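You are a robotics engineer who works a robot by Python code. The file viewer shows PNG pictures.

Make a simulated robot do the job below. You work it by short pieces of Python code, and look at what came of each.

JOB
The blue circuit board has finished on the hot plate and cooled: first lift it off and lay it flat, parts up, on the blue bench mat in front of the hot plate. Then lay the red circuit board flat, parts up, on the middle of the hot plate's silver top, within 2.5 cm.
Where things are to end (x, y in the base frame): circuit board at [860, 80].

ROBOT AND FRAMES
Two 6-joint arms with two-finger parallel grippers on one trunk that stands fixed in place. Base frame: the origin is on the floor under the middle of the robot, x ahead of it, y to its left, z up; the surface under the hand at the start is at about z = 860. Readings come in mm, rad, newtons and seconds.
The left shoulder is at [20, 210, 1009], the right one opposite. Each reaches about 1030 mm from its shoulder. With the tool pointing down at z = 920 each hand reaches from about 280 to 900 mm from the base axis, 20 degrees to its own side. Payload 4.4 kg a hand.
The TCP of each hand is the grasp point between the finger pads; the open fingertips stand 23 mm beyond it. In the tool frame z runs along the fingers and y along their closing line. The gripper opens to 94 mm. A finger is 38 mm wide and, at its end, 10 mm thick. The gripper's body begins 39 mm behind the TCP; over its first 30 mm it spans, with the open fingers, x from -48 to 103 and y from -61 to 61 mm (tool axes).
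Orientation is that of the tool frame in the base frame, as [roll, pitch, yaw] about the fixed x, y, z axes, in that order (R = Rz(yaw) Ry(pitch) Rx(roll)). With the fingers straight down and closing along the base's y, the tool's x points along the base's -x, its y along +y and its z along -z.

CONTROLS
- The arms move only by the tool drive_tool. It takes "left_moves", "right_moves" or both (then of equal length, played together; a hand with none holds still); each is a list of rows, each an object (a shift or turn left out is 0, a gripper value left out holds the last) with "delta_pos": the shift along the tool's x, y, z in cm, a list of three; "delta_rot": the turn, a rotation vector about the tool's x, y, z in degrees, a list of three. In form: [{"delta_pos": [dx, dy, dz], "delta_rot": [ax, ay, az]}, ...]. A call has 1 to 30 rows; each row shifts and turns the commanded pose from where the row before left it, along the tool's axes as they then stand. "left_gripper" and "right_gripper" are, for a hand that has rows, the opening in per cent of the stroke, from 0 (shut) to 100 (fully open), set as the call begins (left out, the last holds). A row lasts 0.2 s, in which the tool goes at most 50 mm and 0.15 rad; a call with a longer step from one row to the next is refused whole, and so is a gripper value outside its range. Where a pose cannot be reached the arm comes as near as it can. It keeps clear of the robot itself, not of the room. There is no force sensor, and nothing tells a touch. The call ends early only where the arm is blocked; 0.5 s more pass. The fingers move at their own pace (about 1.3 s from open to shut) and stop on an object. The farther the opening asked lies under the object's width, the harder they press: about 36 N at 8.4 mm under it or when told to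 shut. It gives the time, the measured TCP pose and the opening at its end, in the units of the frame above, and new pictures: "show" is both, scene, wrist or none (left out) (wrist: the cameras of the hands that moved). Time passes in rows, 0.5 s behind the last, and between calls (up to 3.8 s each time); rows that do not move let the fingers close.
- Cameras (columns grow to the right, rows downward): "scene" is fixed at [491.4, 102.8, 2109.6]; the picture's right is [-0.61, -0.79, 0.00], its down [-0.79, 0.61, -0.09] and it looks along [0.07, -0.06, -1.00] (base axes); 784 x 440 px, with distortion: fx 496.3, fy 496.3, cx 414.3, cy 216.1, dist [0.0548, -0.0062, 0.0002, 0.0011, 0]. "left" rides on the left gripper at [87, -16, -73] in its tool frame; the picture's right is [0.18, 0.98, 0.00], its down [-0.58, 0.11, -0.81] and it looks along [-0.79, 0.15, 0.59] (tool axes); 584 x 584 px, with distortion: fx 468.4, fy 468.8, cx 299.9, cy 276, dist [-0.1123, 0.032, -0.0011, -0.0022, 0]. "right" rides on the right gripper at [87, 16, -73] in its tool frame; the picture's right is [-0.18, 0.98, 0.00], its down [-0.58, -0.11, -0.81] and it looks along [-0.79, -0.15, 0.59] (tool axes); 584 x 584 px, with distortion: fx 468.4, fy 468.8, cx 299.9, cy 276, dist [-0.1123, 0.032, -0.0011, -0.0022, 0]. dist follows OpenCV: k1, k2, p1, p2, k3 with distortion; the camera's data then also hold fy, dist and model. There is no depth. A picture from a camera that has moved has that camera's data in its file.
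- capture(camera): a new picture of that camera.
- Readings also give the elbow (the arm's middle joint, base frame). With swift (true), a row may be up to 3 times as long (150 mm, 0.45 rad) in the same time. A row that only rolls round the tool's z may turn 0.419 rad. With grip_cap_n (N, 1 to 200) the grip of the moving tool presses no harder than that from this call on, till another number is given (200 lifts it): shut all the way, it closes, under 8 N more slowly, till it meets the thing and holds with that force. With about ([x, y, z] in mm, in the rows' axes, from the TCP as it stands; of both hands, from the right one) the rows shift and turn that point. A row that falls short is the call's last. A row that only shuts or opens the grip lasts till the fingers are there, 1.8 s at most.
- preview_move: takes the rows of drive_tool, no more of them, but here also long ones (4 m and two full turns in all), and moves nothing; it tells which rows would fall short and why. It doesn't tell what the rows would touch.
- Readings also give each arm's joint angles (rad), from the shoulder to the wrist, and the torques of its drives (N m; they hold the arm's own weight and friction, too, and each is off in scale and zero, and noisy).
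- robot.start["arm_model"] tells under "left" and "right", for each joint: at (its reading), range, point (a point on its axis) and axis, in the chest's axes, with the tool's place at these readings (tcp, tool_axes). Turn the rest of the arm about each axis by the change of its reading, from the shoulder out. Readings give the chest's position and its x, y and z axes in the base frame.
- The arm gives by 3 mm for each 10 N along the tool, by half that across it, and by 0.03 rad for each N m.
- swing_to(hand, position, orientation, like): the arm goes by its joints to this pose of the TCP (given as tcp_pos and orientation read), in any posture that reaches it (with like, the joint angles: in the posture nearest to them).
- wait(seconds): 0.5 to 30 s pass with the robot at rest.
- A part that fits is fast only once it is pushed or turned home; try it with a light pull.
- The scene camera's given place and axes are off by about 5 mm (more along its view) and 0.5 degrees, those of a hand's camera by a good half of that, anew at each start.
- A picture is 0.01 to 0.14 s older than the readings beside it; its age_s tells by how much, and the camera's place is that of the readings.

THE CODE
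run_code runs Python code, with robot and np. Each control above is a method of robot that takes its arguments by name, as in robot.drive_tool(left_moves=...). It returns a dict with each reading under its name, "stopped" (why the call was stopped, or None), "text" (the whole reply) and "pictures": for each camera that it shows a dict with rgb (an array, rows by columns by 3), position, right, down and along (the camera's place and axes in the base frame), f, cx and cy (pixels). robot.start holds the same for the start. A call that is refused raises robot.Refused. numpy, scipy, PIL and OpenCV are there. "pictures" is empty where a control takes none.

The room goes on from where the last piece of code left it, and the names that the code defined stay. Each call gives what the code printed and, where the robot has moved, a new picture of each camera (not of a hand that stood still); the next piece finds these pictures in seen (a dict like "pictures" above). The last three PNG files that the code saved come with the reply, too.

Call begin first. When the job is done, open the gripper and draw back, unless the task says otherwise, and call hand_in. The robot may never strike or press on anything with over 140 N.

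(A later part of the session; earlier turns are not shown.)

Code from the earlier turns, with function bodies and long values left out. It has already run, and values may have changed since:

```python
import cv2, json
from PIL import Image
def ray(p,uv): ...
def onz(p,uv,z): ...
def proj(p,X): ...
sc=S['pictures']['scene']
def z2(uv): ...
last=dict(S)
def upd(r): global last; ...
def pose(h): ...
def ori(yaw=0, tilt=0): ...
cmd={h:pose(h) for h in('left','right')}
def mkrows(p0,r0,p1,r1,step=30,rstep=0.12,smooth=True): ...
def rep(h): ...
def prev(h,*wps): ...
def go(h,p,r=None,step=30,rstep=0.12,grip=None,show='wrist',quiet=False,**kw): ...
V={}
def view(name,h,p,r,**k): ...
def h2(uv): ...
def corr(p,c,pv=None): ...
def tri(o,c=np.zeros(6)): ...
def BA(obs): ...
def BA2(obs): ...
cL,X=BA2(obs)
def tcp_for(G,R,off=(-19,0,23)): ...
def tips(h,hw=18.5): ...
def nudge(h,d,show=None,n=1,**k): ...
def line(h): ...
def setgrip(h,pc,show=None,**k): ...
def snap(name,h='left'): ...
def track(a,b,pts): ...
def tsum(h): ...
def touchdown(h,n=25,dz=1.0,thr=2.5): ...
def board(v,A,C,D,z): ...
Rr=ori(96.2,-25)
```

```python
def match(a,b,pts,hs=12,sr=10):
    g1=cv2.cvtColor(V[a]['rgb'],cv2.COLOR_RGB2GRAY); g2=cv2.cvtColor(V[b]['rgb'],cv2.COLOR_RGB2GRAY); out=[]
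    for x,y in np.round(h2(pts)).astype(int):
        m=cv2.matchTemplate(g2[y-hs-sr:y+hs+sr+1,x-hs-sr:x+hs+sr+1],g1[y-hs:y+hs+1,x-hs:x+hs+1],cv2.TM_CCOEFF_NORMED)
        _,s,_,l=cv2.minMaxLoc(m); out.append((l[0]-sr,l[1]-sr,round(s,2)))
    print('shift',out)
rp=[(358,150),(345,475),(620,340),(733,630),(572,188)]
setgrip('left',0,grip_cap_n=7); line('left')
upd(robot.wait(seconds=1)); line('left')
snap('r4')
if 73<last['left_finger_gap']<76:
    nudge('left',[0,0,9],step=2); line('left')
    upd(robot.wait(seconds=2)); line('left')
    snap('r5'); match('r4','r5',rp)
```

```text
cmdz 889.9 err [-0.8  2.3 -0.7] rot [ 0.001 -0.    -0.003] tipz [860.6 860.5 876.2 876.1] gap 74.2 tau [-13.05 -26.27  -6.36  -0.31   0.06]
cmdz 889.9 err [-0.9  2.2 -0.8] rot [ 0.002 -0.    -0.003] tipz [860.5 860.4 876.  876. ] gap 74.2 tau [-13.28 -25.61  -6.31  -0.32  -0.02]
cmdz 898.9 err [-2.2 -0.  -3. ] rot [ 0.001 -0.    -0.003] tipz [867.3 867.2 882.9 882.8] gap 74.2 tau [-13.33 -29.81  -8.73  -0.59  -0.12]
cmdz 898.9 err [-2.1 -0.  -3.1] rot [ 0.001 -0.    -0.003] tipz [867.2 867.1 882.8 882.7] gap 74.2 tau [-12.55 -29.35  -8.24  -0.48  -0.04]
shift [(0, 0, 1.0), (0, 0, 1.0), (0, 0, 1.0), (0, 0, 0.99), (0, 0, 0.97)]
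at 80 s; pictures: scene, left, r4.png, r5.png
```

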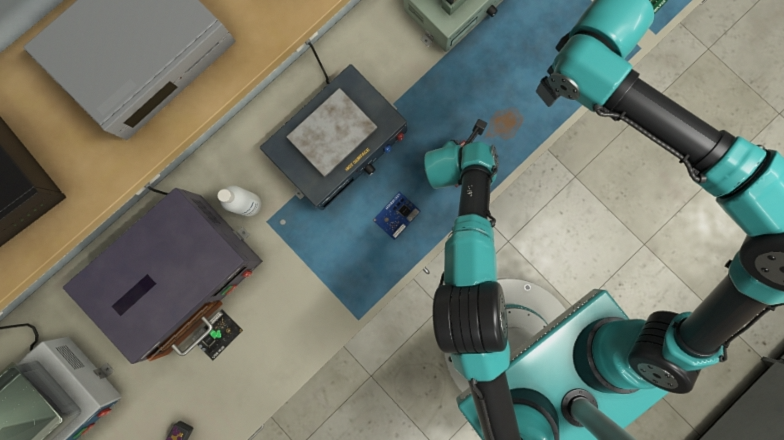

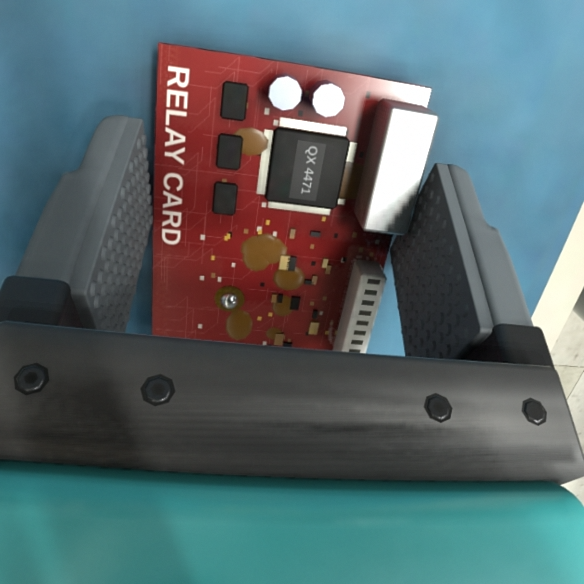

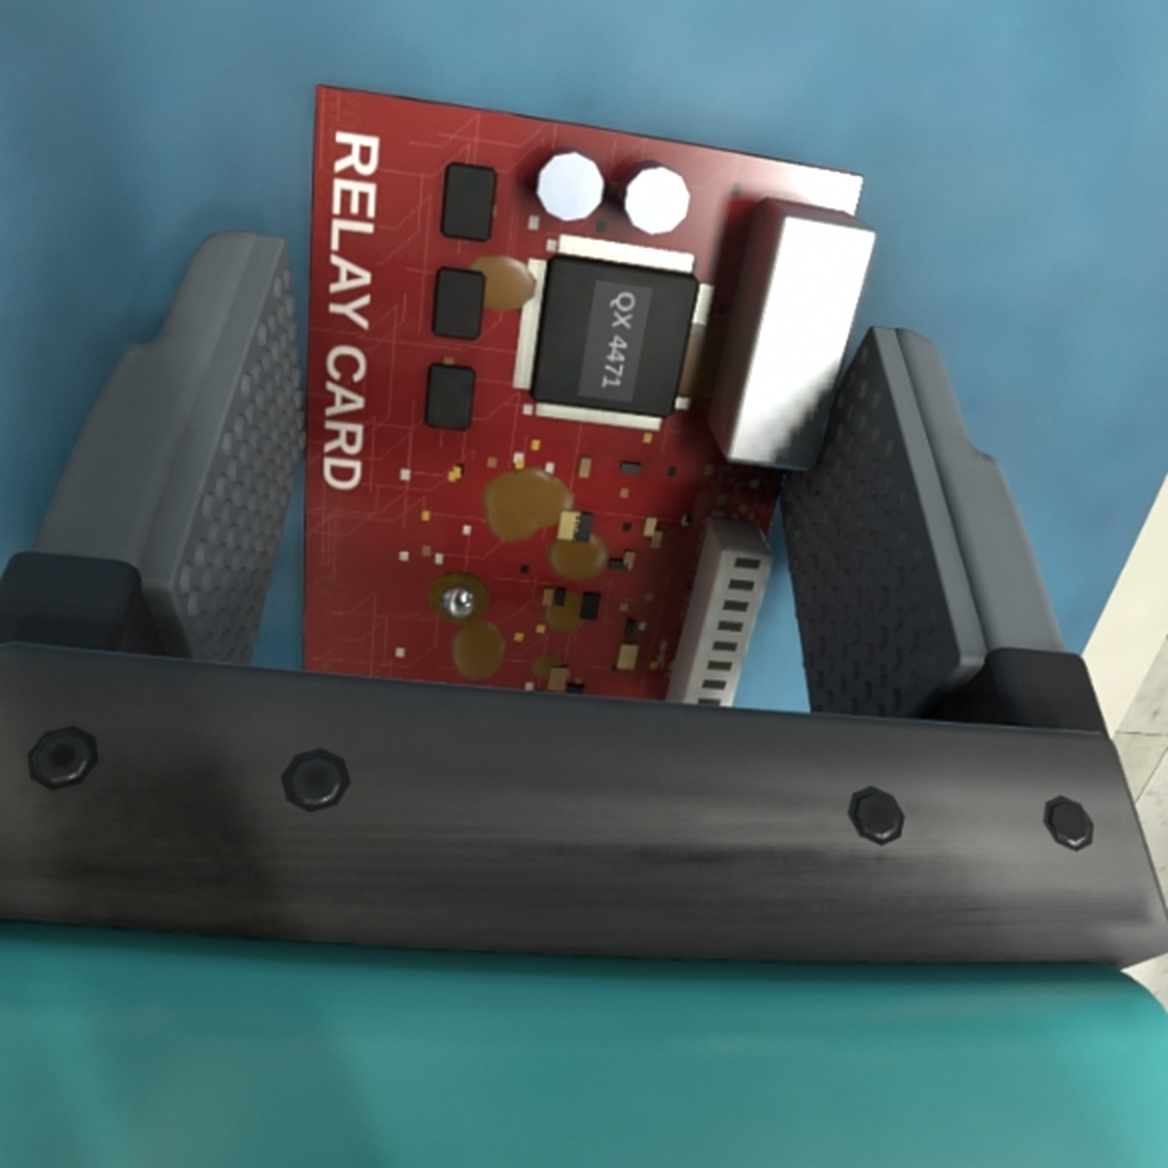

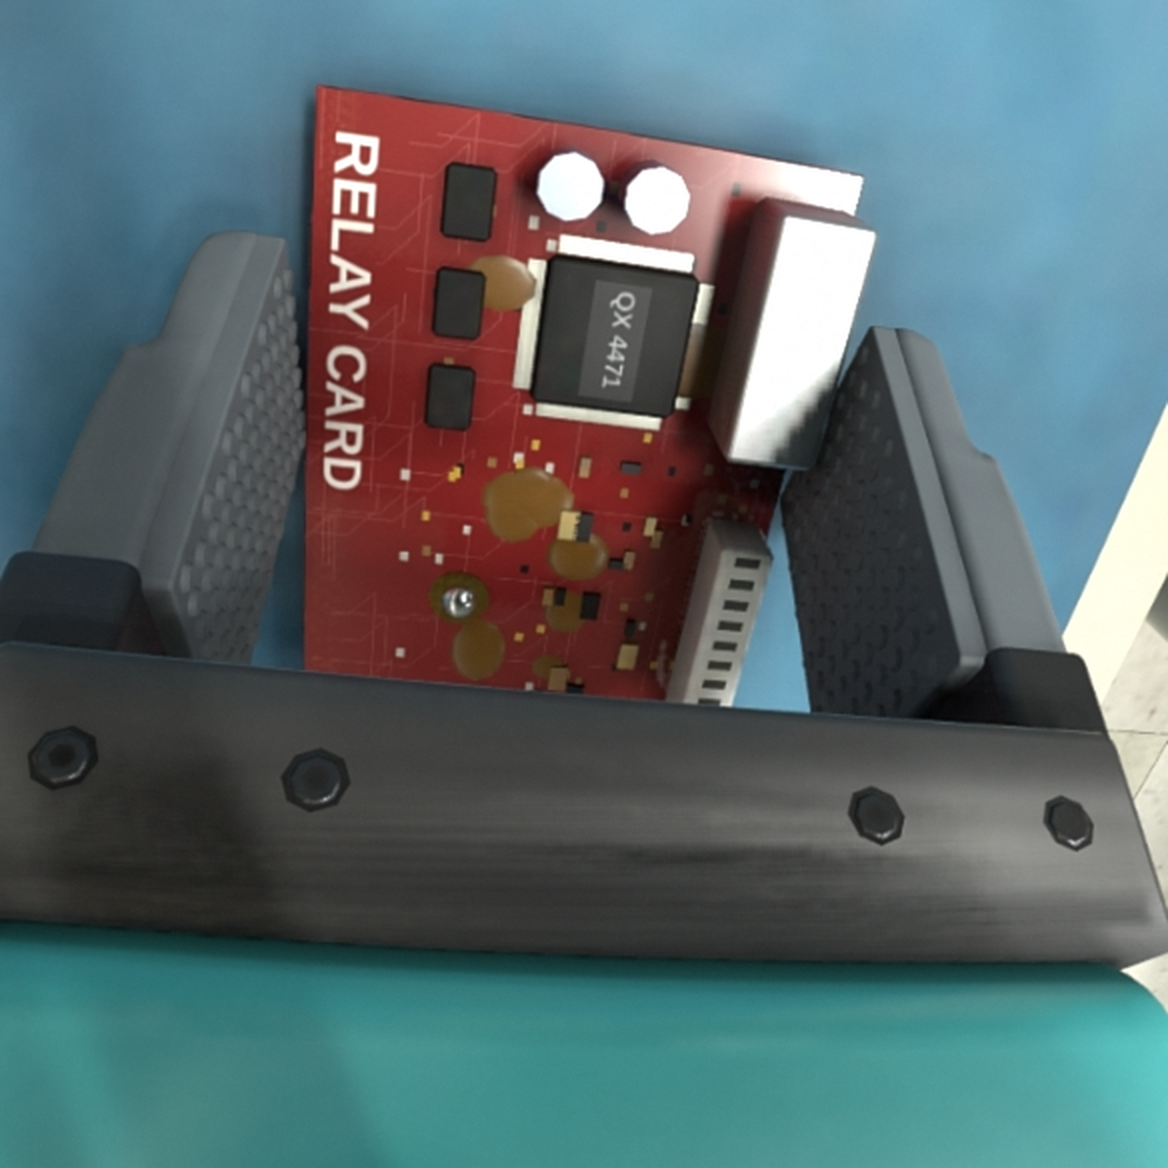

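```python
Gr=np.array([859.5,76,0])
p_up=cmd['left'][0].copy(); p_up[2]=tcp_for([0,0,1005],Rr)[2]
prev('left',(p_up,Rr),(tcp_for([780,60,1005],Rr),Rr),(tcp_for(Gr+[0,0,995],Rr),Rr),(tcp_for(Gr+[0,0,968],Rr),Rr))
go('left',p_up,Rr,step=12,show=None); line('left')
view('r6','left',tcp_for([780,60,1005],Rr),Rr,step=15); match('r4','r6',rp)
view('r7','left',tcp_for(Gr+[0,0,995],Rr),Rr,step=8); line('left'); match('r4','r7',rp); print(tips('left')[:2].mean(0))
```

```text
left hand would fall short: row 3, 4 (row 3: the arm is stretched; short by 8.0 mm and 0.0 rad; no clear posture reaches the last pose from here; it does with the tool turned by [0.052, -0.471, 0.227] rad about the base axes)
left t 83.2 pos [626.4, -145.7, 1030.4] ori [-3.141, -0.435, -1.466] gap 74.2 stopped None
   q [-0.602, 0.826, 0.0, 1.449, 0.061, 0.785, 2.229] tau [-11.69, -27.44, -0.92, -9.64, -0.64, -0.14, 0.1] elbow [326.0, 108.7, 1350.9]
cmdz 1033.9 err [-1.4 -1.2 -3.5] rot [ 0.001 -0.    -0.003] tipz [1001.8 1001.7 1017.4 1017.3] gap 74.2 tau [-11.69 -27.44  -9.64  -0.64  -0.14]
left t 87.2 pos [779.6, 53.4, 1030.4] ori [-3.141, -0.435, -1.466] gap 74.2 stopped None
   q [-0.274, 0.944, 0.0, 0.986, 0.075, 1.148, 1.913] tau [-15.56, -32.37, -1.03, -9.28, -0.53, -0.07, 0.03] elbow [405.4, 190.7, 1272.9]
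shift [(0, 0, 0.97), (0, 0, 0.94), (0, 0, 1.0), (-3, 10, 0.93), (0, 0, 0.98)]
left t 89.8 pos [851.5, 69.9, 1022.2] ori [-3.141, -0.435, -1.466] gap 74.2 stopped None
   q [-0.232, 1.288, 0.0, 0.244, 0.07, 1.548, 1.901] tau [-16.9, -36.9, -0.29, -9.25, -0.53, -0.09, 0.11] elbow [466.3, 139.2, 1130.2]
cmdz 1023.9 err [-8.8  1.4 -1.7] rot [ 0.001 -0.    -0.003] tipz [ 993.6  993.5 1009.2 1009.1] gap 74.2 tau [-16.9  -36.9   -9.25  -0.53  -0.09]
shift [(0, 0, 0.99), (0, 0, 1.0), (0, 0, 1.0), (0, 0, 0.99), (0, 0, 0.98)]
[850.772  76.947 993.546]
at 90 s; pictures: scene, left, r6.png, r7.png
```

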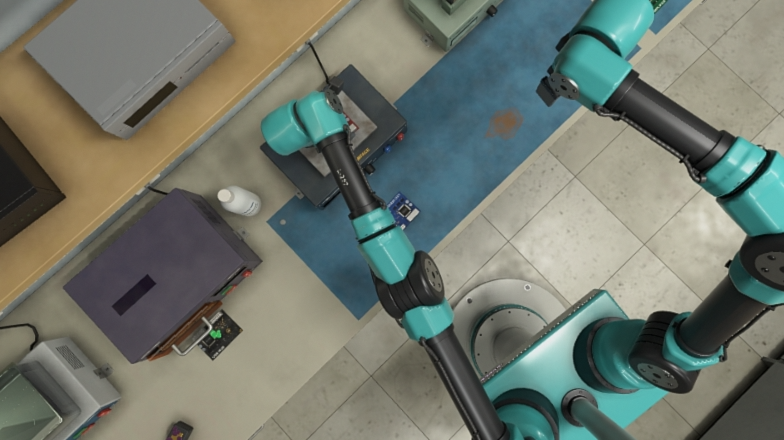

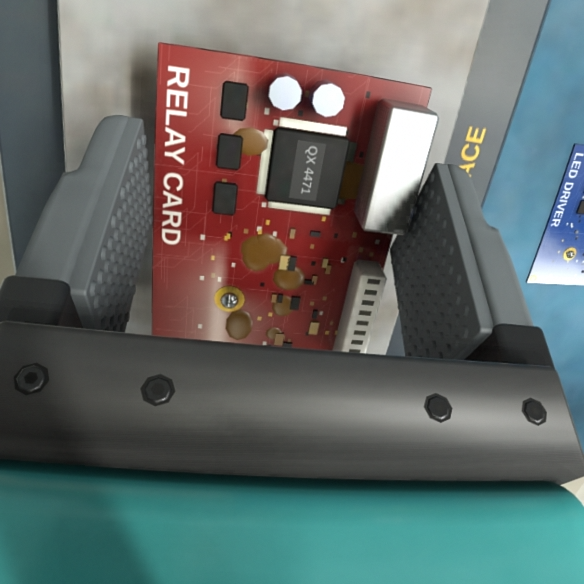

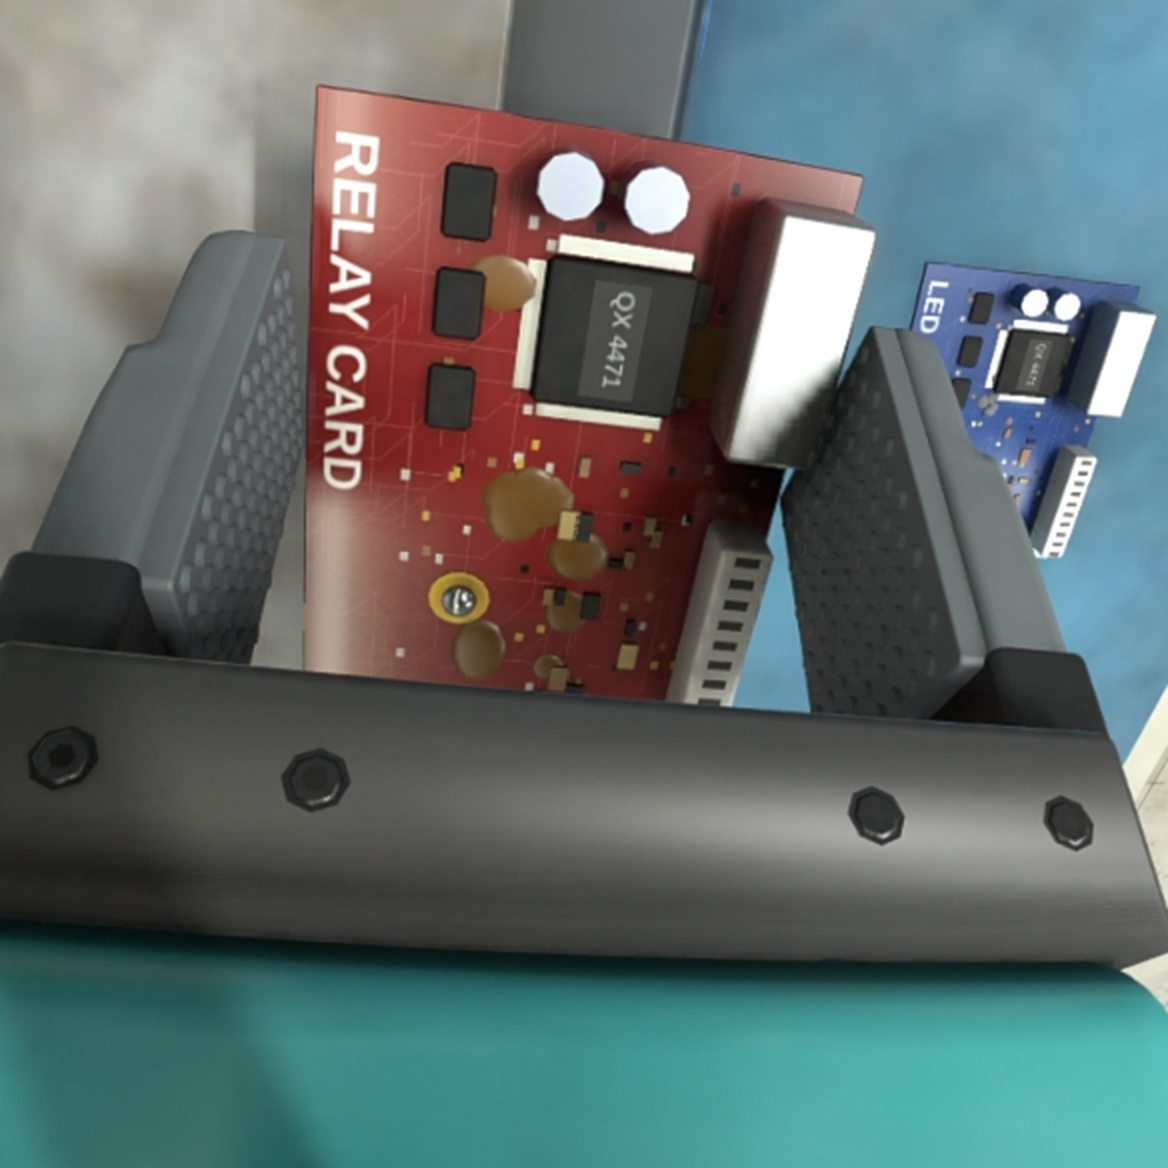

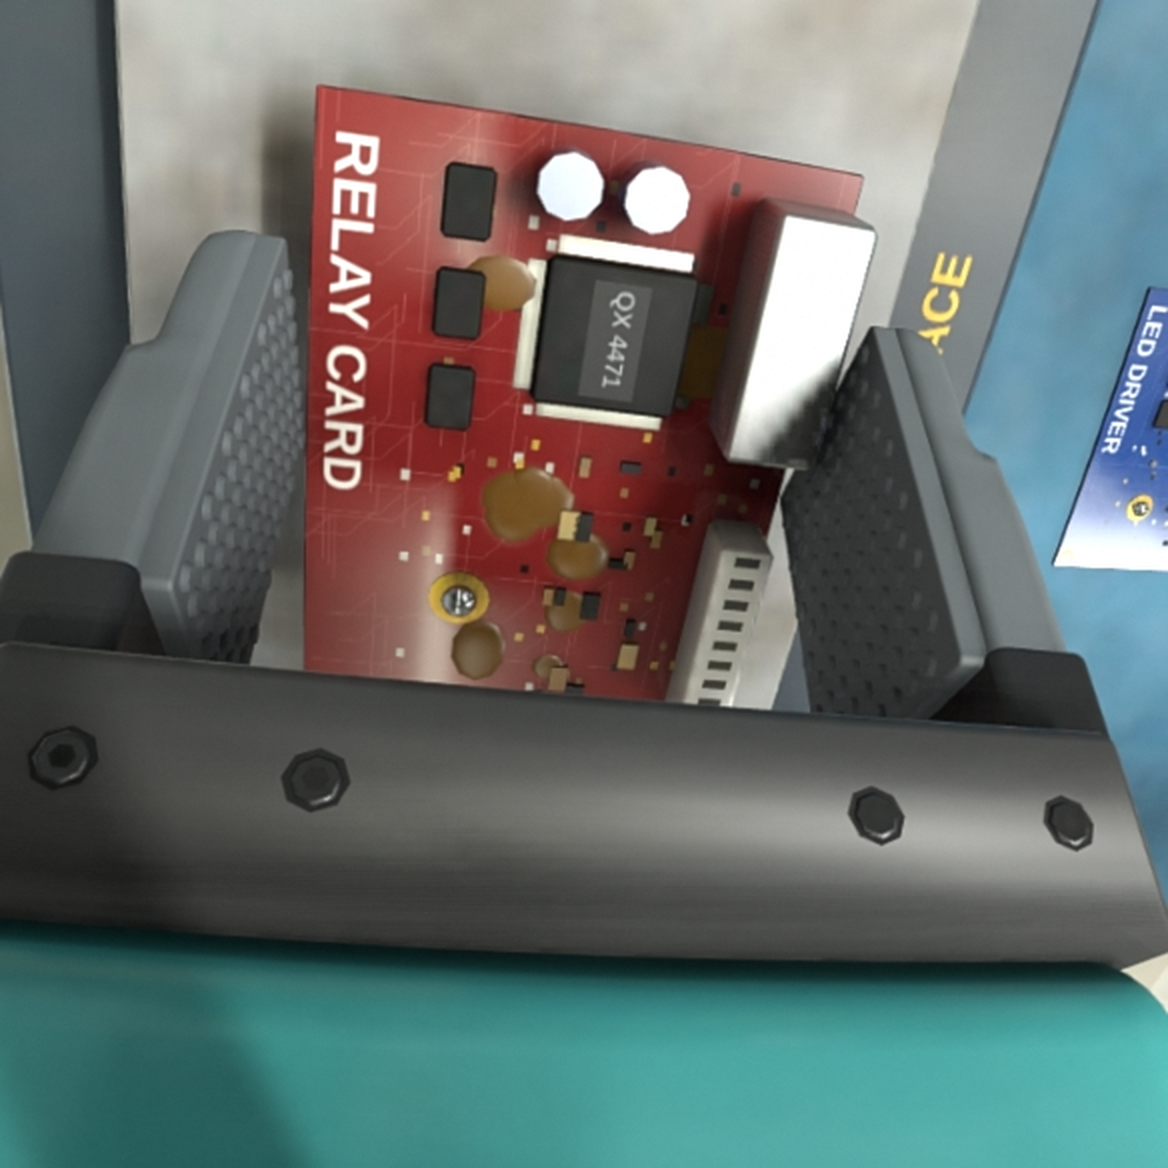

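```python
print(last['text'])
p,R=pose('left')
cmd['left']=(p+np.array([0.6,-1,2.8]),Rr)
nudge('left',[0,0,-11],step=4); line('left'); print(tips('left')[:2].mean(0), last['text'][:200])
for dx in (3,5,7,9):
    print(dx,end=' '); prev('left',(cmd['left'][0]+[dx,0,-4],Rr),(cmd['left'][0]+[dx,0,-14],Rr))
```

```text
t: 89.8
left_tcp_pos: [851.5, 69.9, 1022.2]
left_orientation: [-3.141, -0.435, -1.466]
left_finger_gap: 74.2
left_joint angles: [-0.232, 1.288, 0.0, 0.244, 0.07, 1.548, 1.901]
left_joint torques: [-16.9, -36.9, -0.29, -9.25, -0.53, -0.09, 0.11]
left_elbow: [466.3, 139.2, 1130.2]
left hand out of reach, approached as far as the arm can: row 11 (row 11: the arm is stretched; short by 4.0 mm and 0.0 rad)
right_tcp_pos: [589.6, -306.9, 1264.3]
right_orientation: [-3.141, 0.0, -3.141]
right_finger_gap: 94.2
right_joint angles: [-0.218, 0.335, 0.0, 1.377, -0.342, 1.511, 0.253]
right_joint torques: [-8.72, -19.47, 0.32, -9.46, -1.19, 0.33, 0.36]
right_elbow: [208.8, -315.2, 1426.8]
left joints allow a turn about the tool's z of: [4.887, -1.047]
chest position: [-0.4, 0.6, 1008.3]
chest axes: [[1.0, 0.0, 0.0], [0.0, 1.0, 0.0], [0.0, 0.0, 1.0]]
cmdz 1014.0 err [-0.4  0.4 -1.9] rot [ 0.001 -0.    -0.003] tipz [983.5 983.4 999.1 999. ] gap 74.2 tau [-17.13 -36.23  -9.27  -0.51  -0.05]
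[850.972  76.347 983.446] t: 90.9
left_tcp_pos: [851.7, 69.3, 1012.1]
left_orientation: [-3.141, -0.435, -1.466]
left_finger_gap: 74.2
left_joint angles: [-0.227, 1.274, 0.0, 0.307, 0.07, 1.501, 1.892]
left_joint torques: [-17
3 every row is in reach
5 every row is in reach
7 left hand would fall short: row 1 (row 1: the arm is stretched; short by 5.0 mm and 0.0 rad; no clear posture reaches the last pose from here; it does with the tool turned by [0.052, -0.471, 0.227] rad about the base axes)
9 left hand would fall short: row 1 (row 1: the arm is stretched; short by 7.0 mm and 0.0 rad; no clear posture reaches the last pose from here; it does with the tool turned by [0.052, -0.471, 0.227] rad about the base axes)
at 91 s; pictures: scene, left
```

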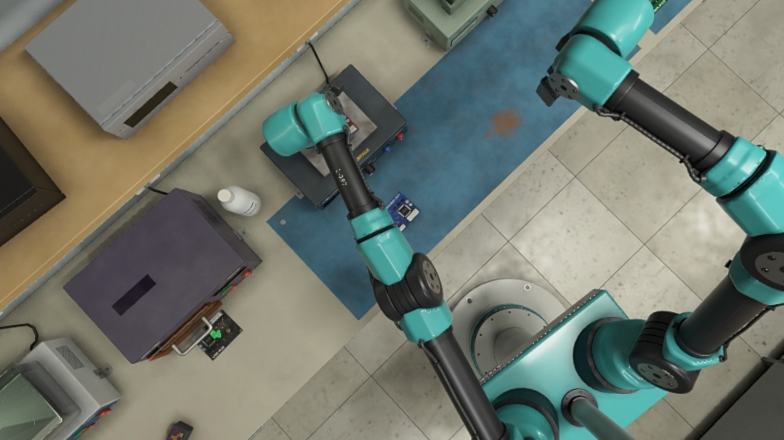

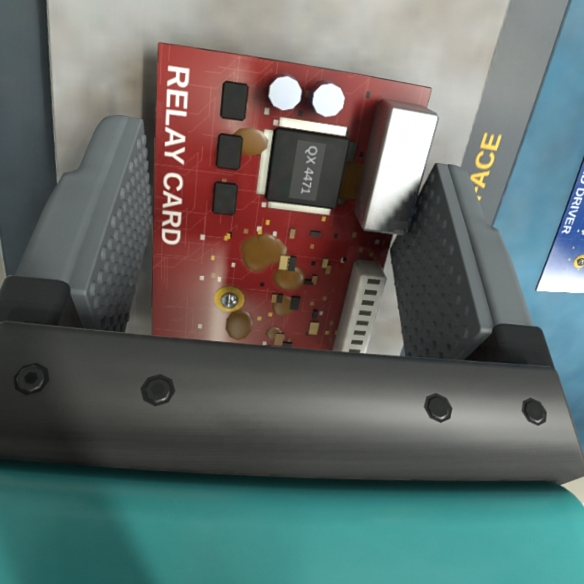

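```python
nudge('left',[4,1.5,-5],step=3); line('left'); print(tips('left')[:2].mean(0),'out of reach' in last['text'])
touchdown('left',n=12,thr=2.6)
print(tips('left')[:2].mean(0))
snap('r8'); match('r4','r8',rp)
```

```text
cmdz 1009.0 err [-1.7  0.2 -3.3] rot [ 0.002 -0.002 -0.002] tipz [977.1 977.  992.7 992.6] gap 74.2 tau [-16.91 -36.97  -9.57  -0.57  -0.05]
[853.718  77.652 977.046] False
cmdz 1008.0 err [-1.6 -0.6 -2.5] rot [ 0.001 -0.    -0.003] tipz [976.9 976.8 992.5 992.4] gap 74.2 tau [-17.31 -36.07  -8.9   -0.51  -0.04]
cmdz 1007.0 err [-0.7 -1.4 -2.6] rot [ 0.002 -0.001 -0.003] tipz [975.8 975.7 991.4 991.3] gap 74.2 tau [-17.44 -36.41  -9.54  -0.54  -0.07]
cmdz 1006.0 err [ 0.  -1.6 -2.3] rot [ 0.001 -0.    -0.002] tipz [975.1 975.  990.7 990.6] gap 74.2 tau [-16.86 -37.09  -9.76  -0.54  -0.02]
cmdz 1005.0 err [-1.9 -0.3 -2.7] rot [ 0.001  0.002 -0.003] tipz [973.6 973.7 989.2 989.3] gap 74.2 tau [-17.28 -36.79  -9.66  -0.35  -0.18]
cmdz 1004.0 err [-0.2 -1.  -2.4] rot [ 0.001 -0.    -0.002] tipz [973.  972.9 988.6 988.5] gap 74.2 tau [-17.36 -36.25  -9.78  -0.46  -0.16]
cmdz 1003.0 err [-0.3 -1.  -1.4] rot [ 0.001 -0.    -0.002] tipz [973.  972.9 988.6 988.5] gap 74.2 tau [-16.06 -34.41  -8.75  -0.49   0.06]
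contact 3.6625000000000014
[855.065  76.446 972.946]
shift [(0, 0, 0.99), (0, 0, 1.0), (0, 0, 1.0), (0, 0, 0.99), (0, 0, 0.98)]
at 95 s; pictures: scene, left, r8.png
```

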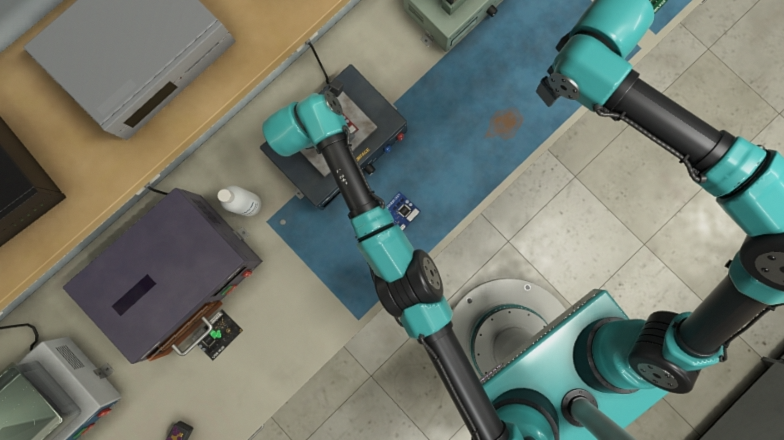

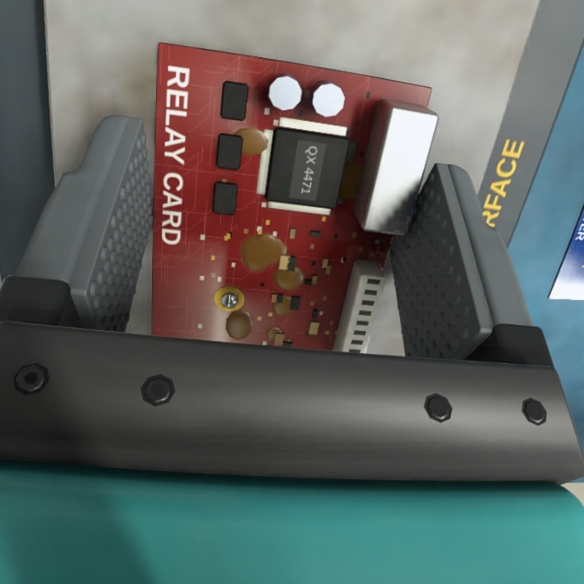

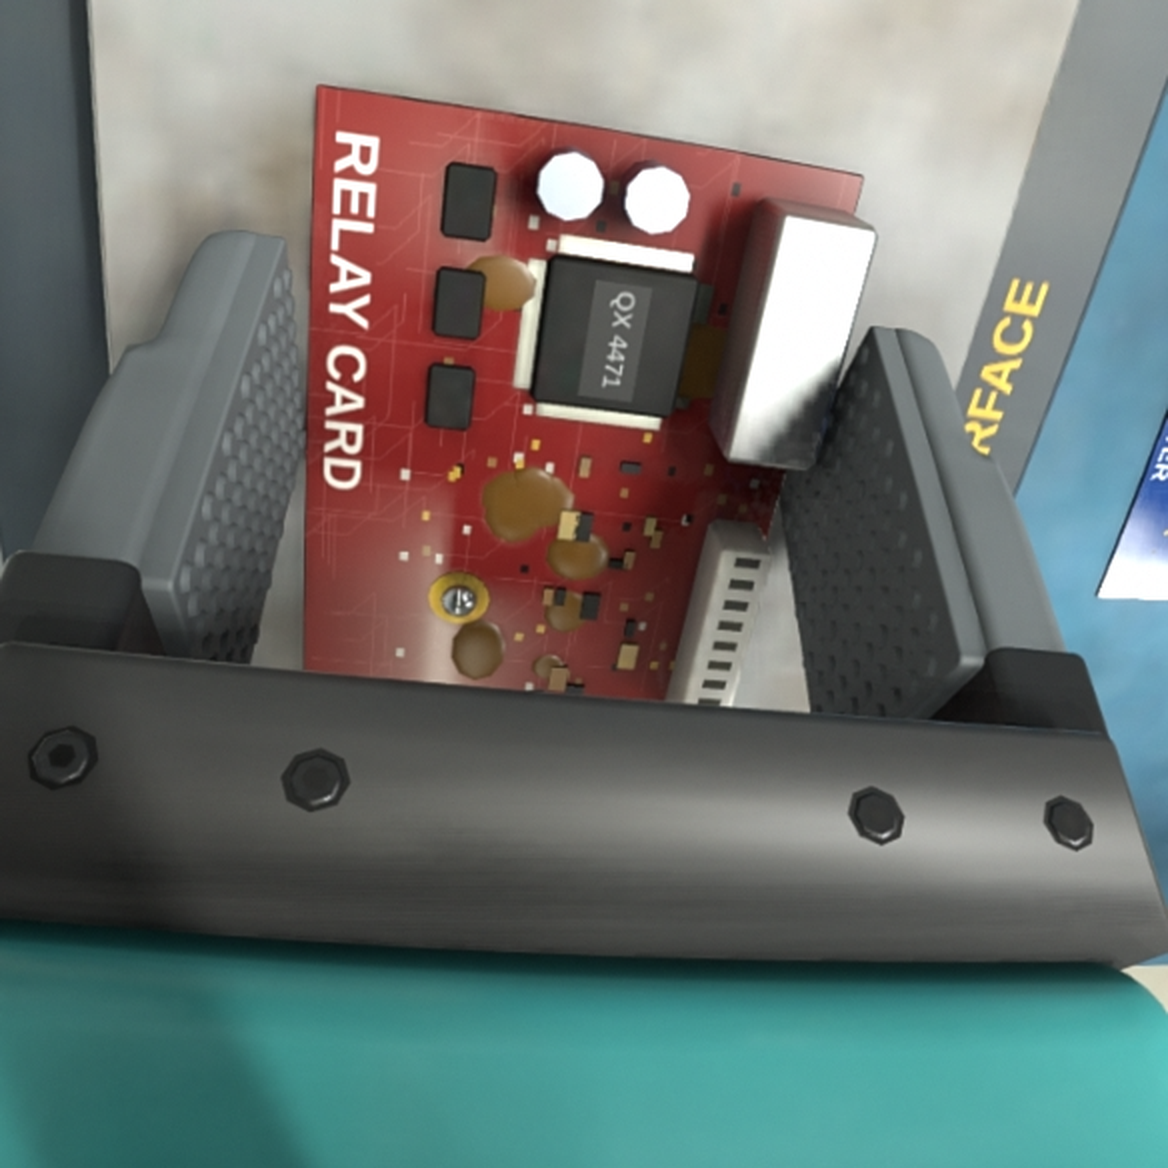

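```python
nudge('left',[0,0,-0.7]); line('left')
setgrip('left',100); line('left')
c0=cmd['left'][0].copy()
prev('left',(c0+[-1,0,8],Rr),(c0+[-4.5,0,24],Rr),(c0+[-15,0,45],Rr),(c0+[-40,0,75],Rr))
go('left',c0+[-1,0,8],Rr,step=3,show=None,quiet=True); line('left')
view('r9','left',c0+[-4.5,0,24],Rr,step=5); line('left'); print('out of reach' in last['text'])
```

```text
cmdz 1002.3 err [-0.3 -1.  -0.7] rot [ 0.001 -0.    -0.002] tipz [973.  972.9 988.6 988.5] gap 74.2 tau [-15.94 -35.02  -8.62  -0.56  -0.06]
cmdz 1002.3 err [-0.5 -0.5 -0.7] rot [ 0.003 -0.    -0.002] tipz [973.  972.9 988.5 988.5] gap 93.9 tau [-16.31 -34.27  -9.07  -0.39   0.04]
every row is in reach
cmdz 1010.3 err [-0.8 -0.4 -1.8] rot [ 0.001 -0.    -0.002] tipz [979.9 979.8 995.5 995.4] gap 94.0 tau [-16.43 -35.87  -9.72  -0.54  -0.13]
left t 99.0 pos [850.7, 69.8, 1023.7] ori [3.14, -0.435, -1.465] gap 94.0 stopped None
   q [-0.232, 1.292, 0.0, 0.236, 0.07, 1.555, 1.901] tau [-16.41, -34.69, -0.52, -9.02, -0.49, -0.18, 0.07] elbow [469.6, 140.0, 1131.7]
cmdz 1026.3 err [-0.9 -0.6 -2.6] rot [ 0.001  0.002 -0.003] tipz [ 995.   995.1 1010.6 1010.7] gap 94.0 tau [-16.41 -34.69  -9.02  -0.49  -0.18]
False
at 99 s; pictures: scene, left, r9.png
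```

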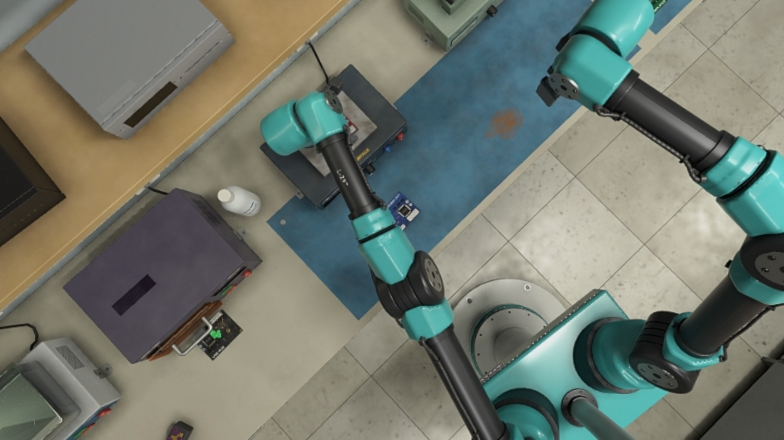

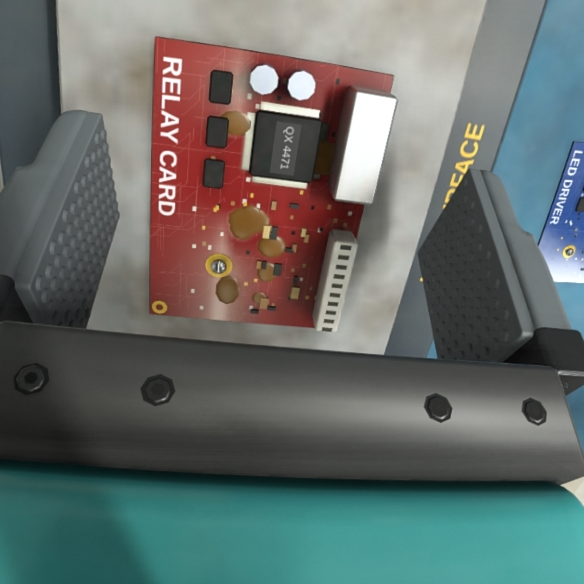

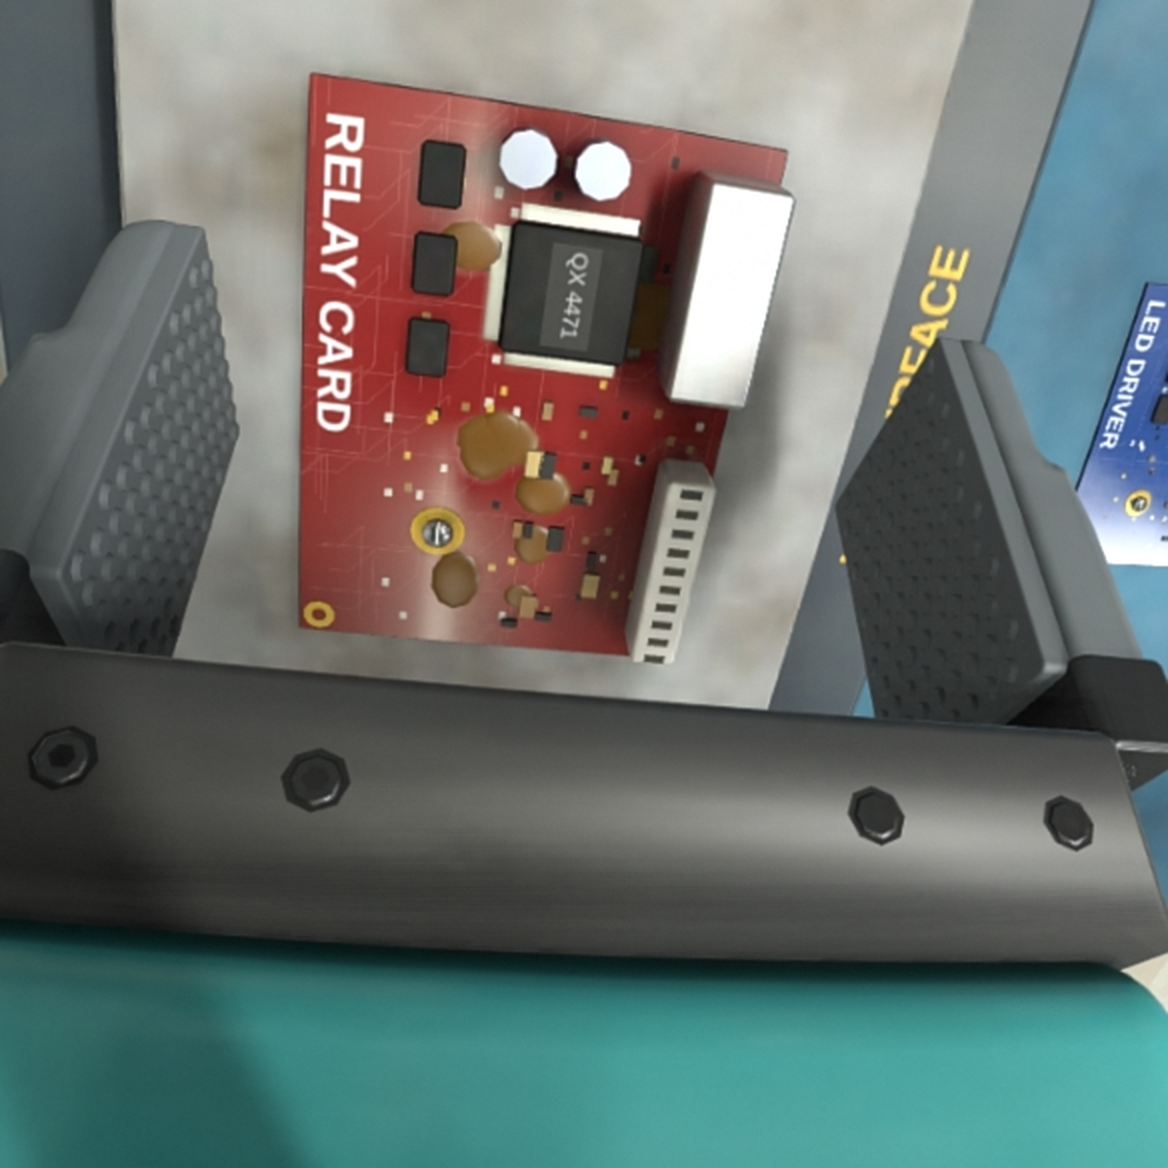

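```python
board('r9',(787,150),(298,628),(311,73),973.5)
go('left',c0+[-15,0,45],Rr,step=10,show=None,quiet=True)
view('r10','left',c0+[-40,0,75],Rr,step=15)
prev('left',([680,120,1110],Rr),([600,300,1230],ori(30)))
go('left',[680,120,1110],Rr,step=30,show=None,quiet=True)
go('left',[600,300,1230],ori(30),step=30,show=None)
upd(robot.wait(seconds=2))
fs=robot.capture(camera='scene')['pictures']['scene']
Image.fromarray(fs['rgb'][40:260,240:540]).resize((1200,880),Image.LANCZOS).save('a.png')
d=np.abs(fs['rgb'].astype(int)-sc['rgb'].astype(int)).max(2)
Image.fromarray(np.clip(d*3,0,255).astype(np.uint8)).save('diff.png')
```

```text
r9 centre [856.6  77.5 973.5] size 99.6 74.0 yaw 6.0 6.3
left t 101.4 pos [815.7, 69.4, 1074.6] ori [-3.141, -0.435, -1.465] gap 94.0 stopped None
   q [-0.264, 1.044, 0.0, 0.651, 0.068, 1.382, 1.922] tau [-16.26, -33.14, -0.51, -9.44, -0.57, -0.08, 0.07] elbow [428.5, 173.3, 1234.8]
every row is in reach
left t 105.7 pos [599.7, 300.4, 1228.0] ori [3.14, 0.0, -2.622] gap 94.0 stopped None
   q [-0.202, 0.36, 0.0, 1.438, -0.347, 1.426, 0.789] tau [-10.57, -18.14, -0.79, -9.63, -0.98, 0.06, 0.16] elbow [219.9, 314.8, 1421.9]
at 108 s; pictures: scene, left, r10.png, a.png, diff.png
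```

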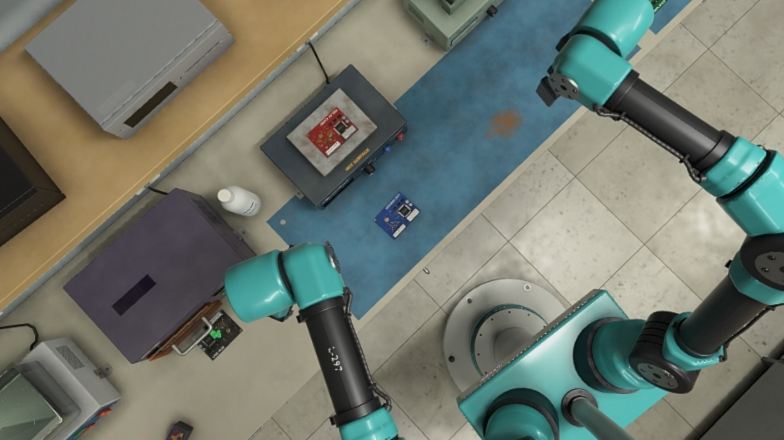

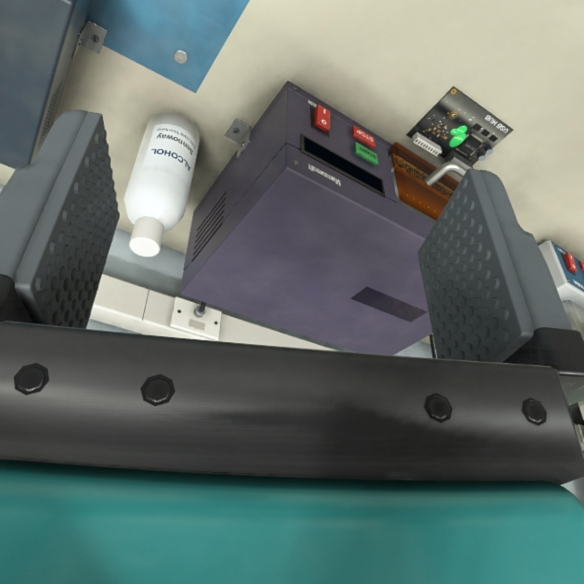

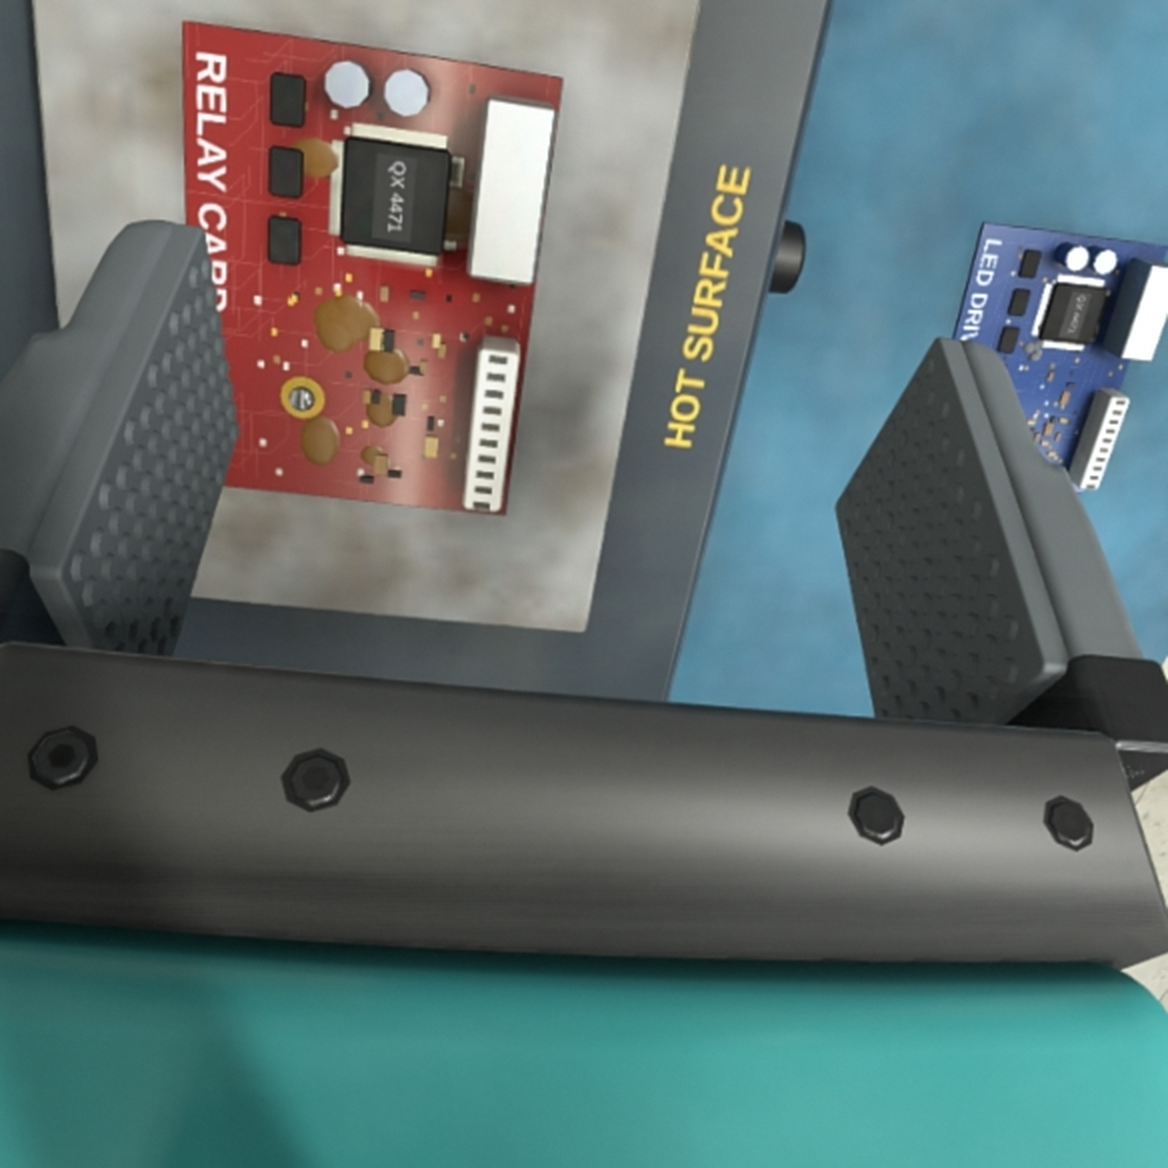

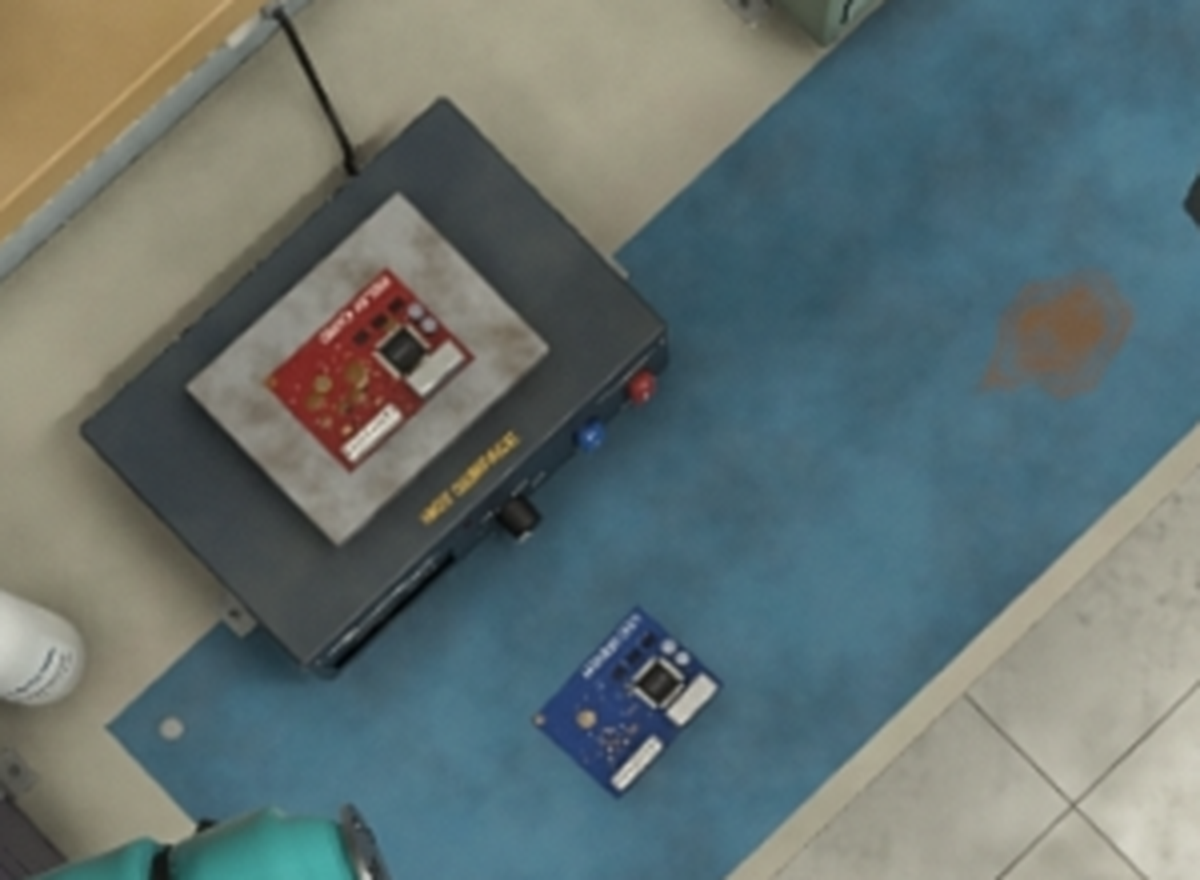

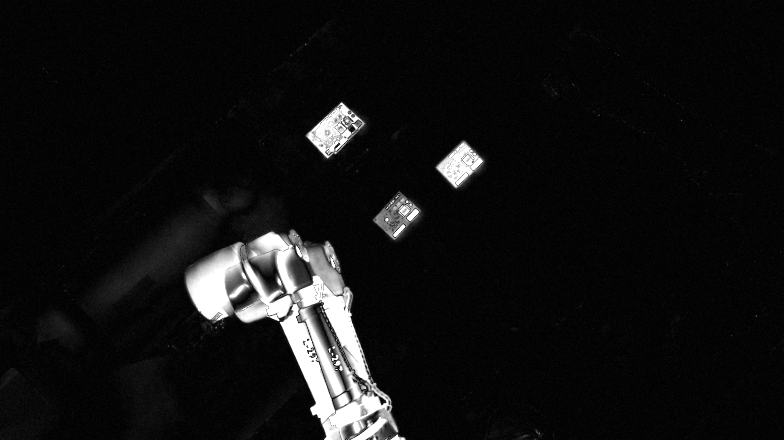

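Request:
hand_in()

```text
Handed in.
```

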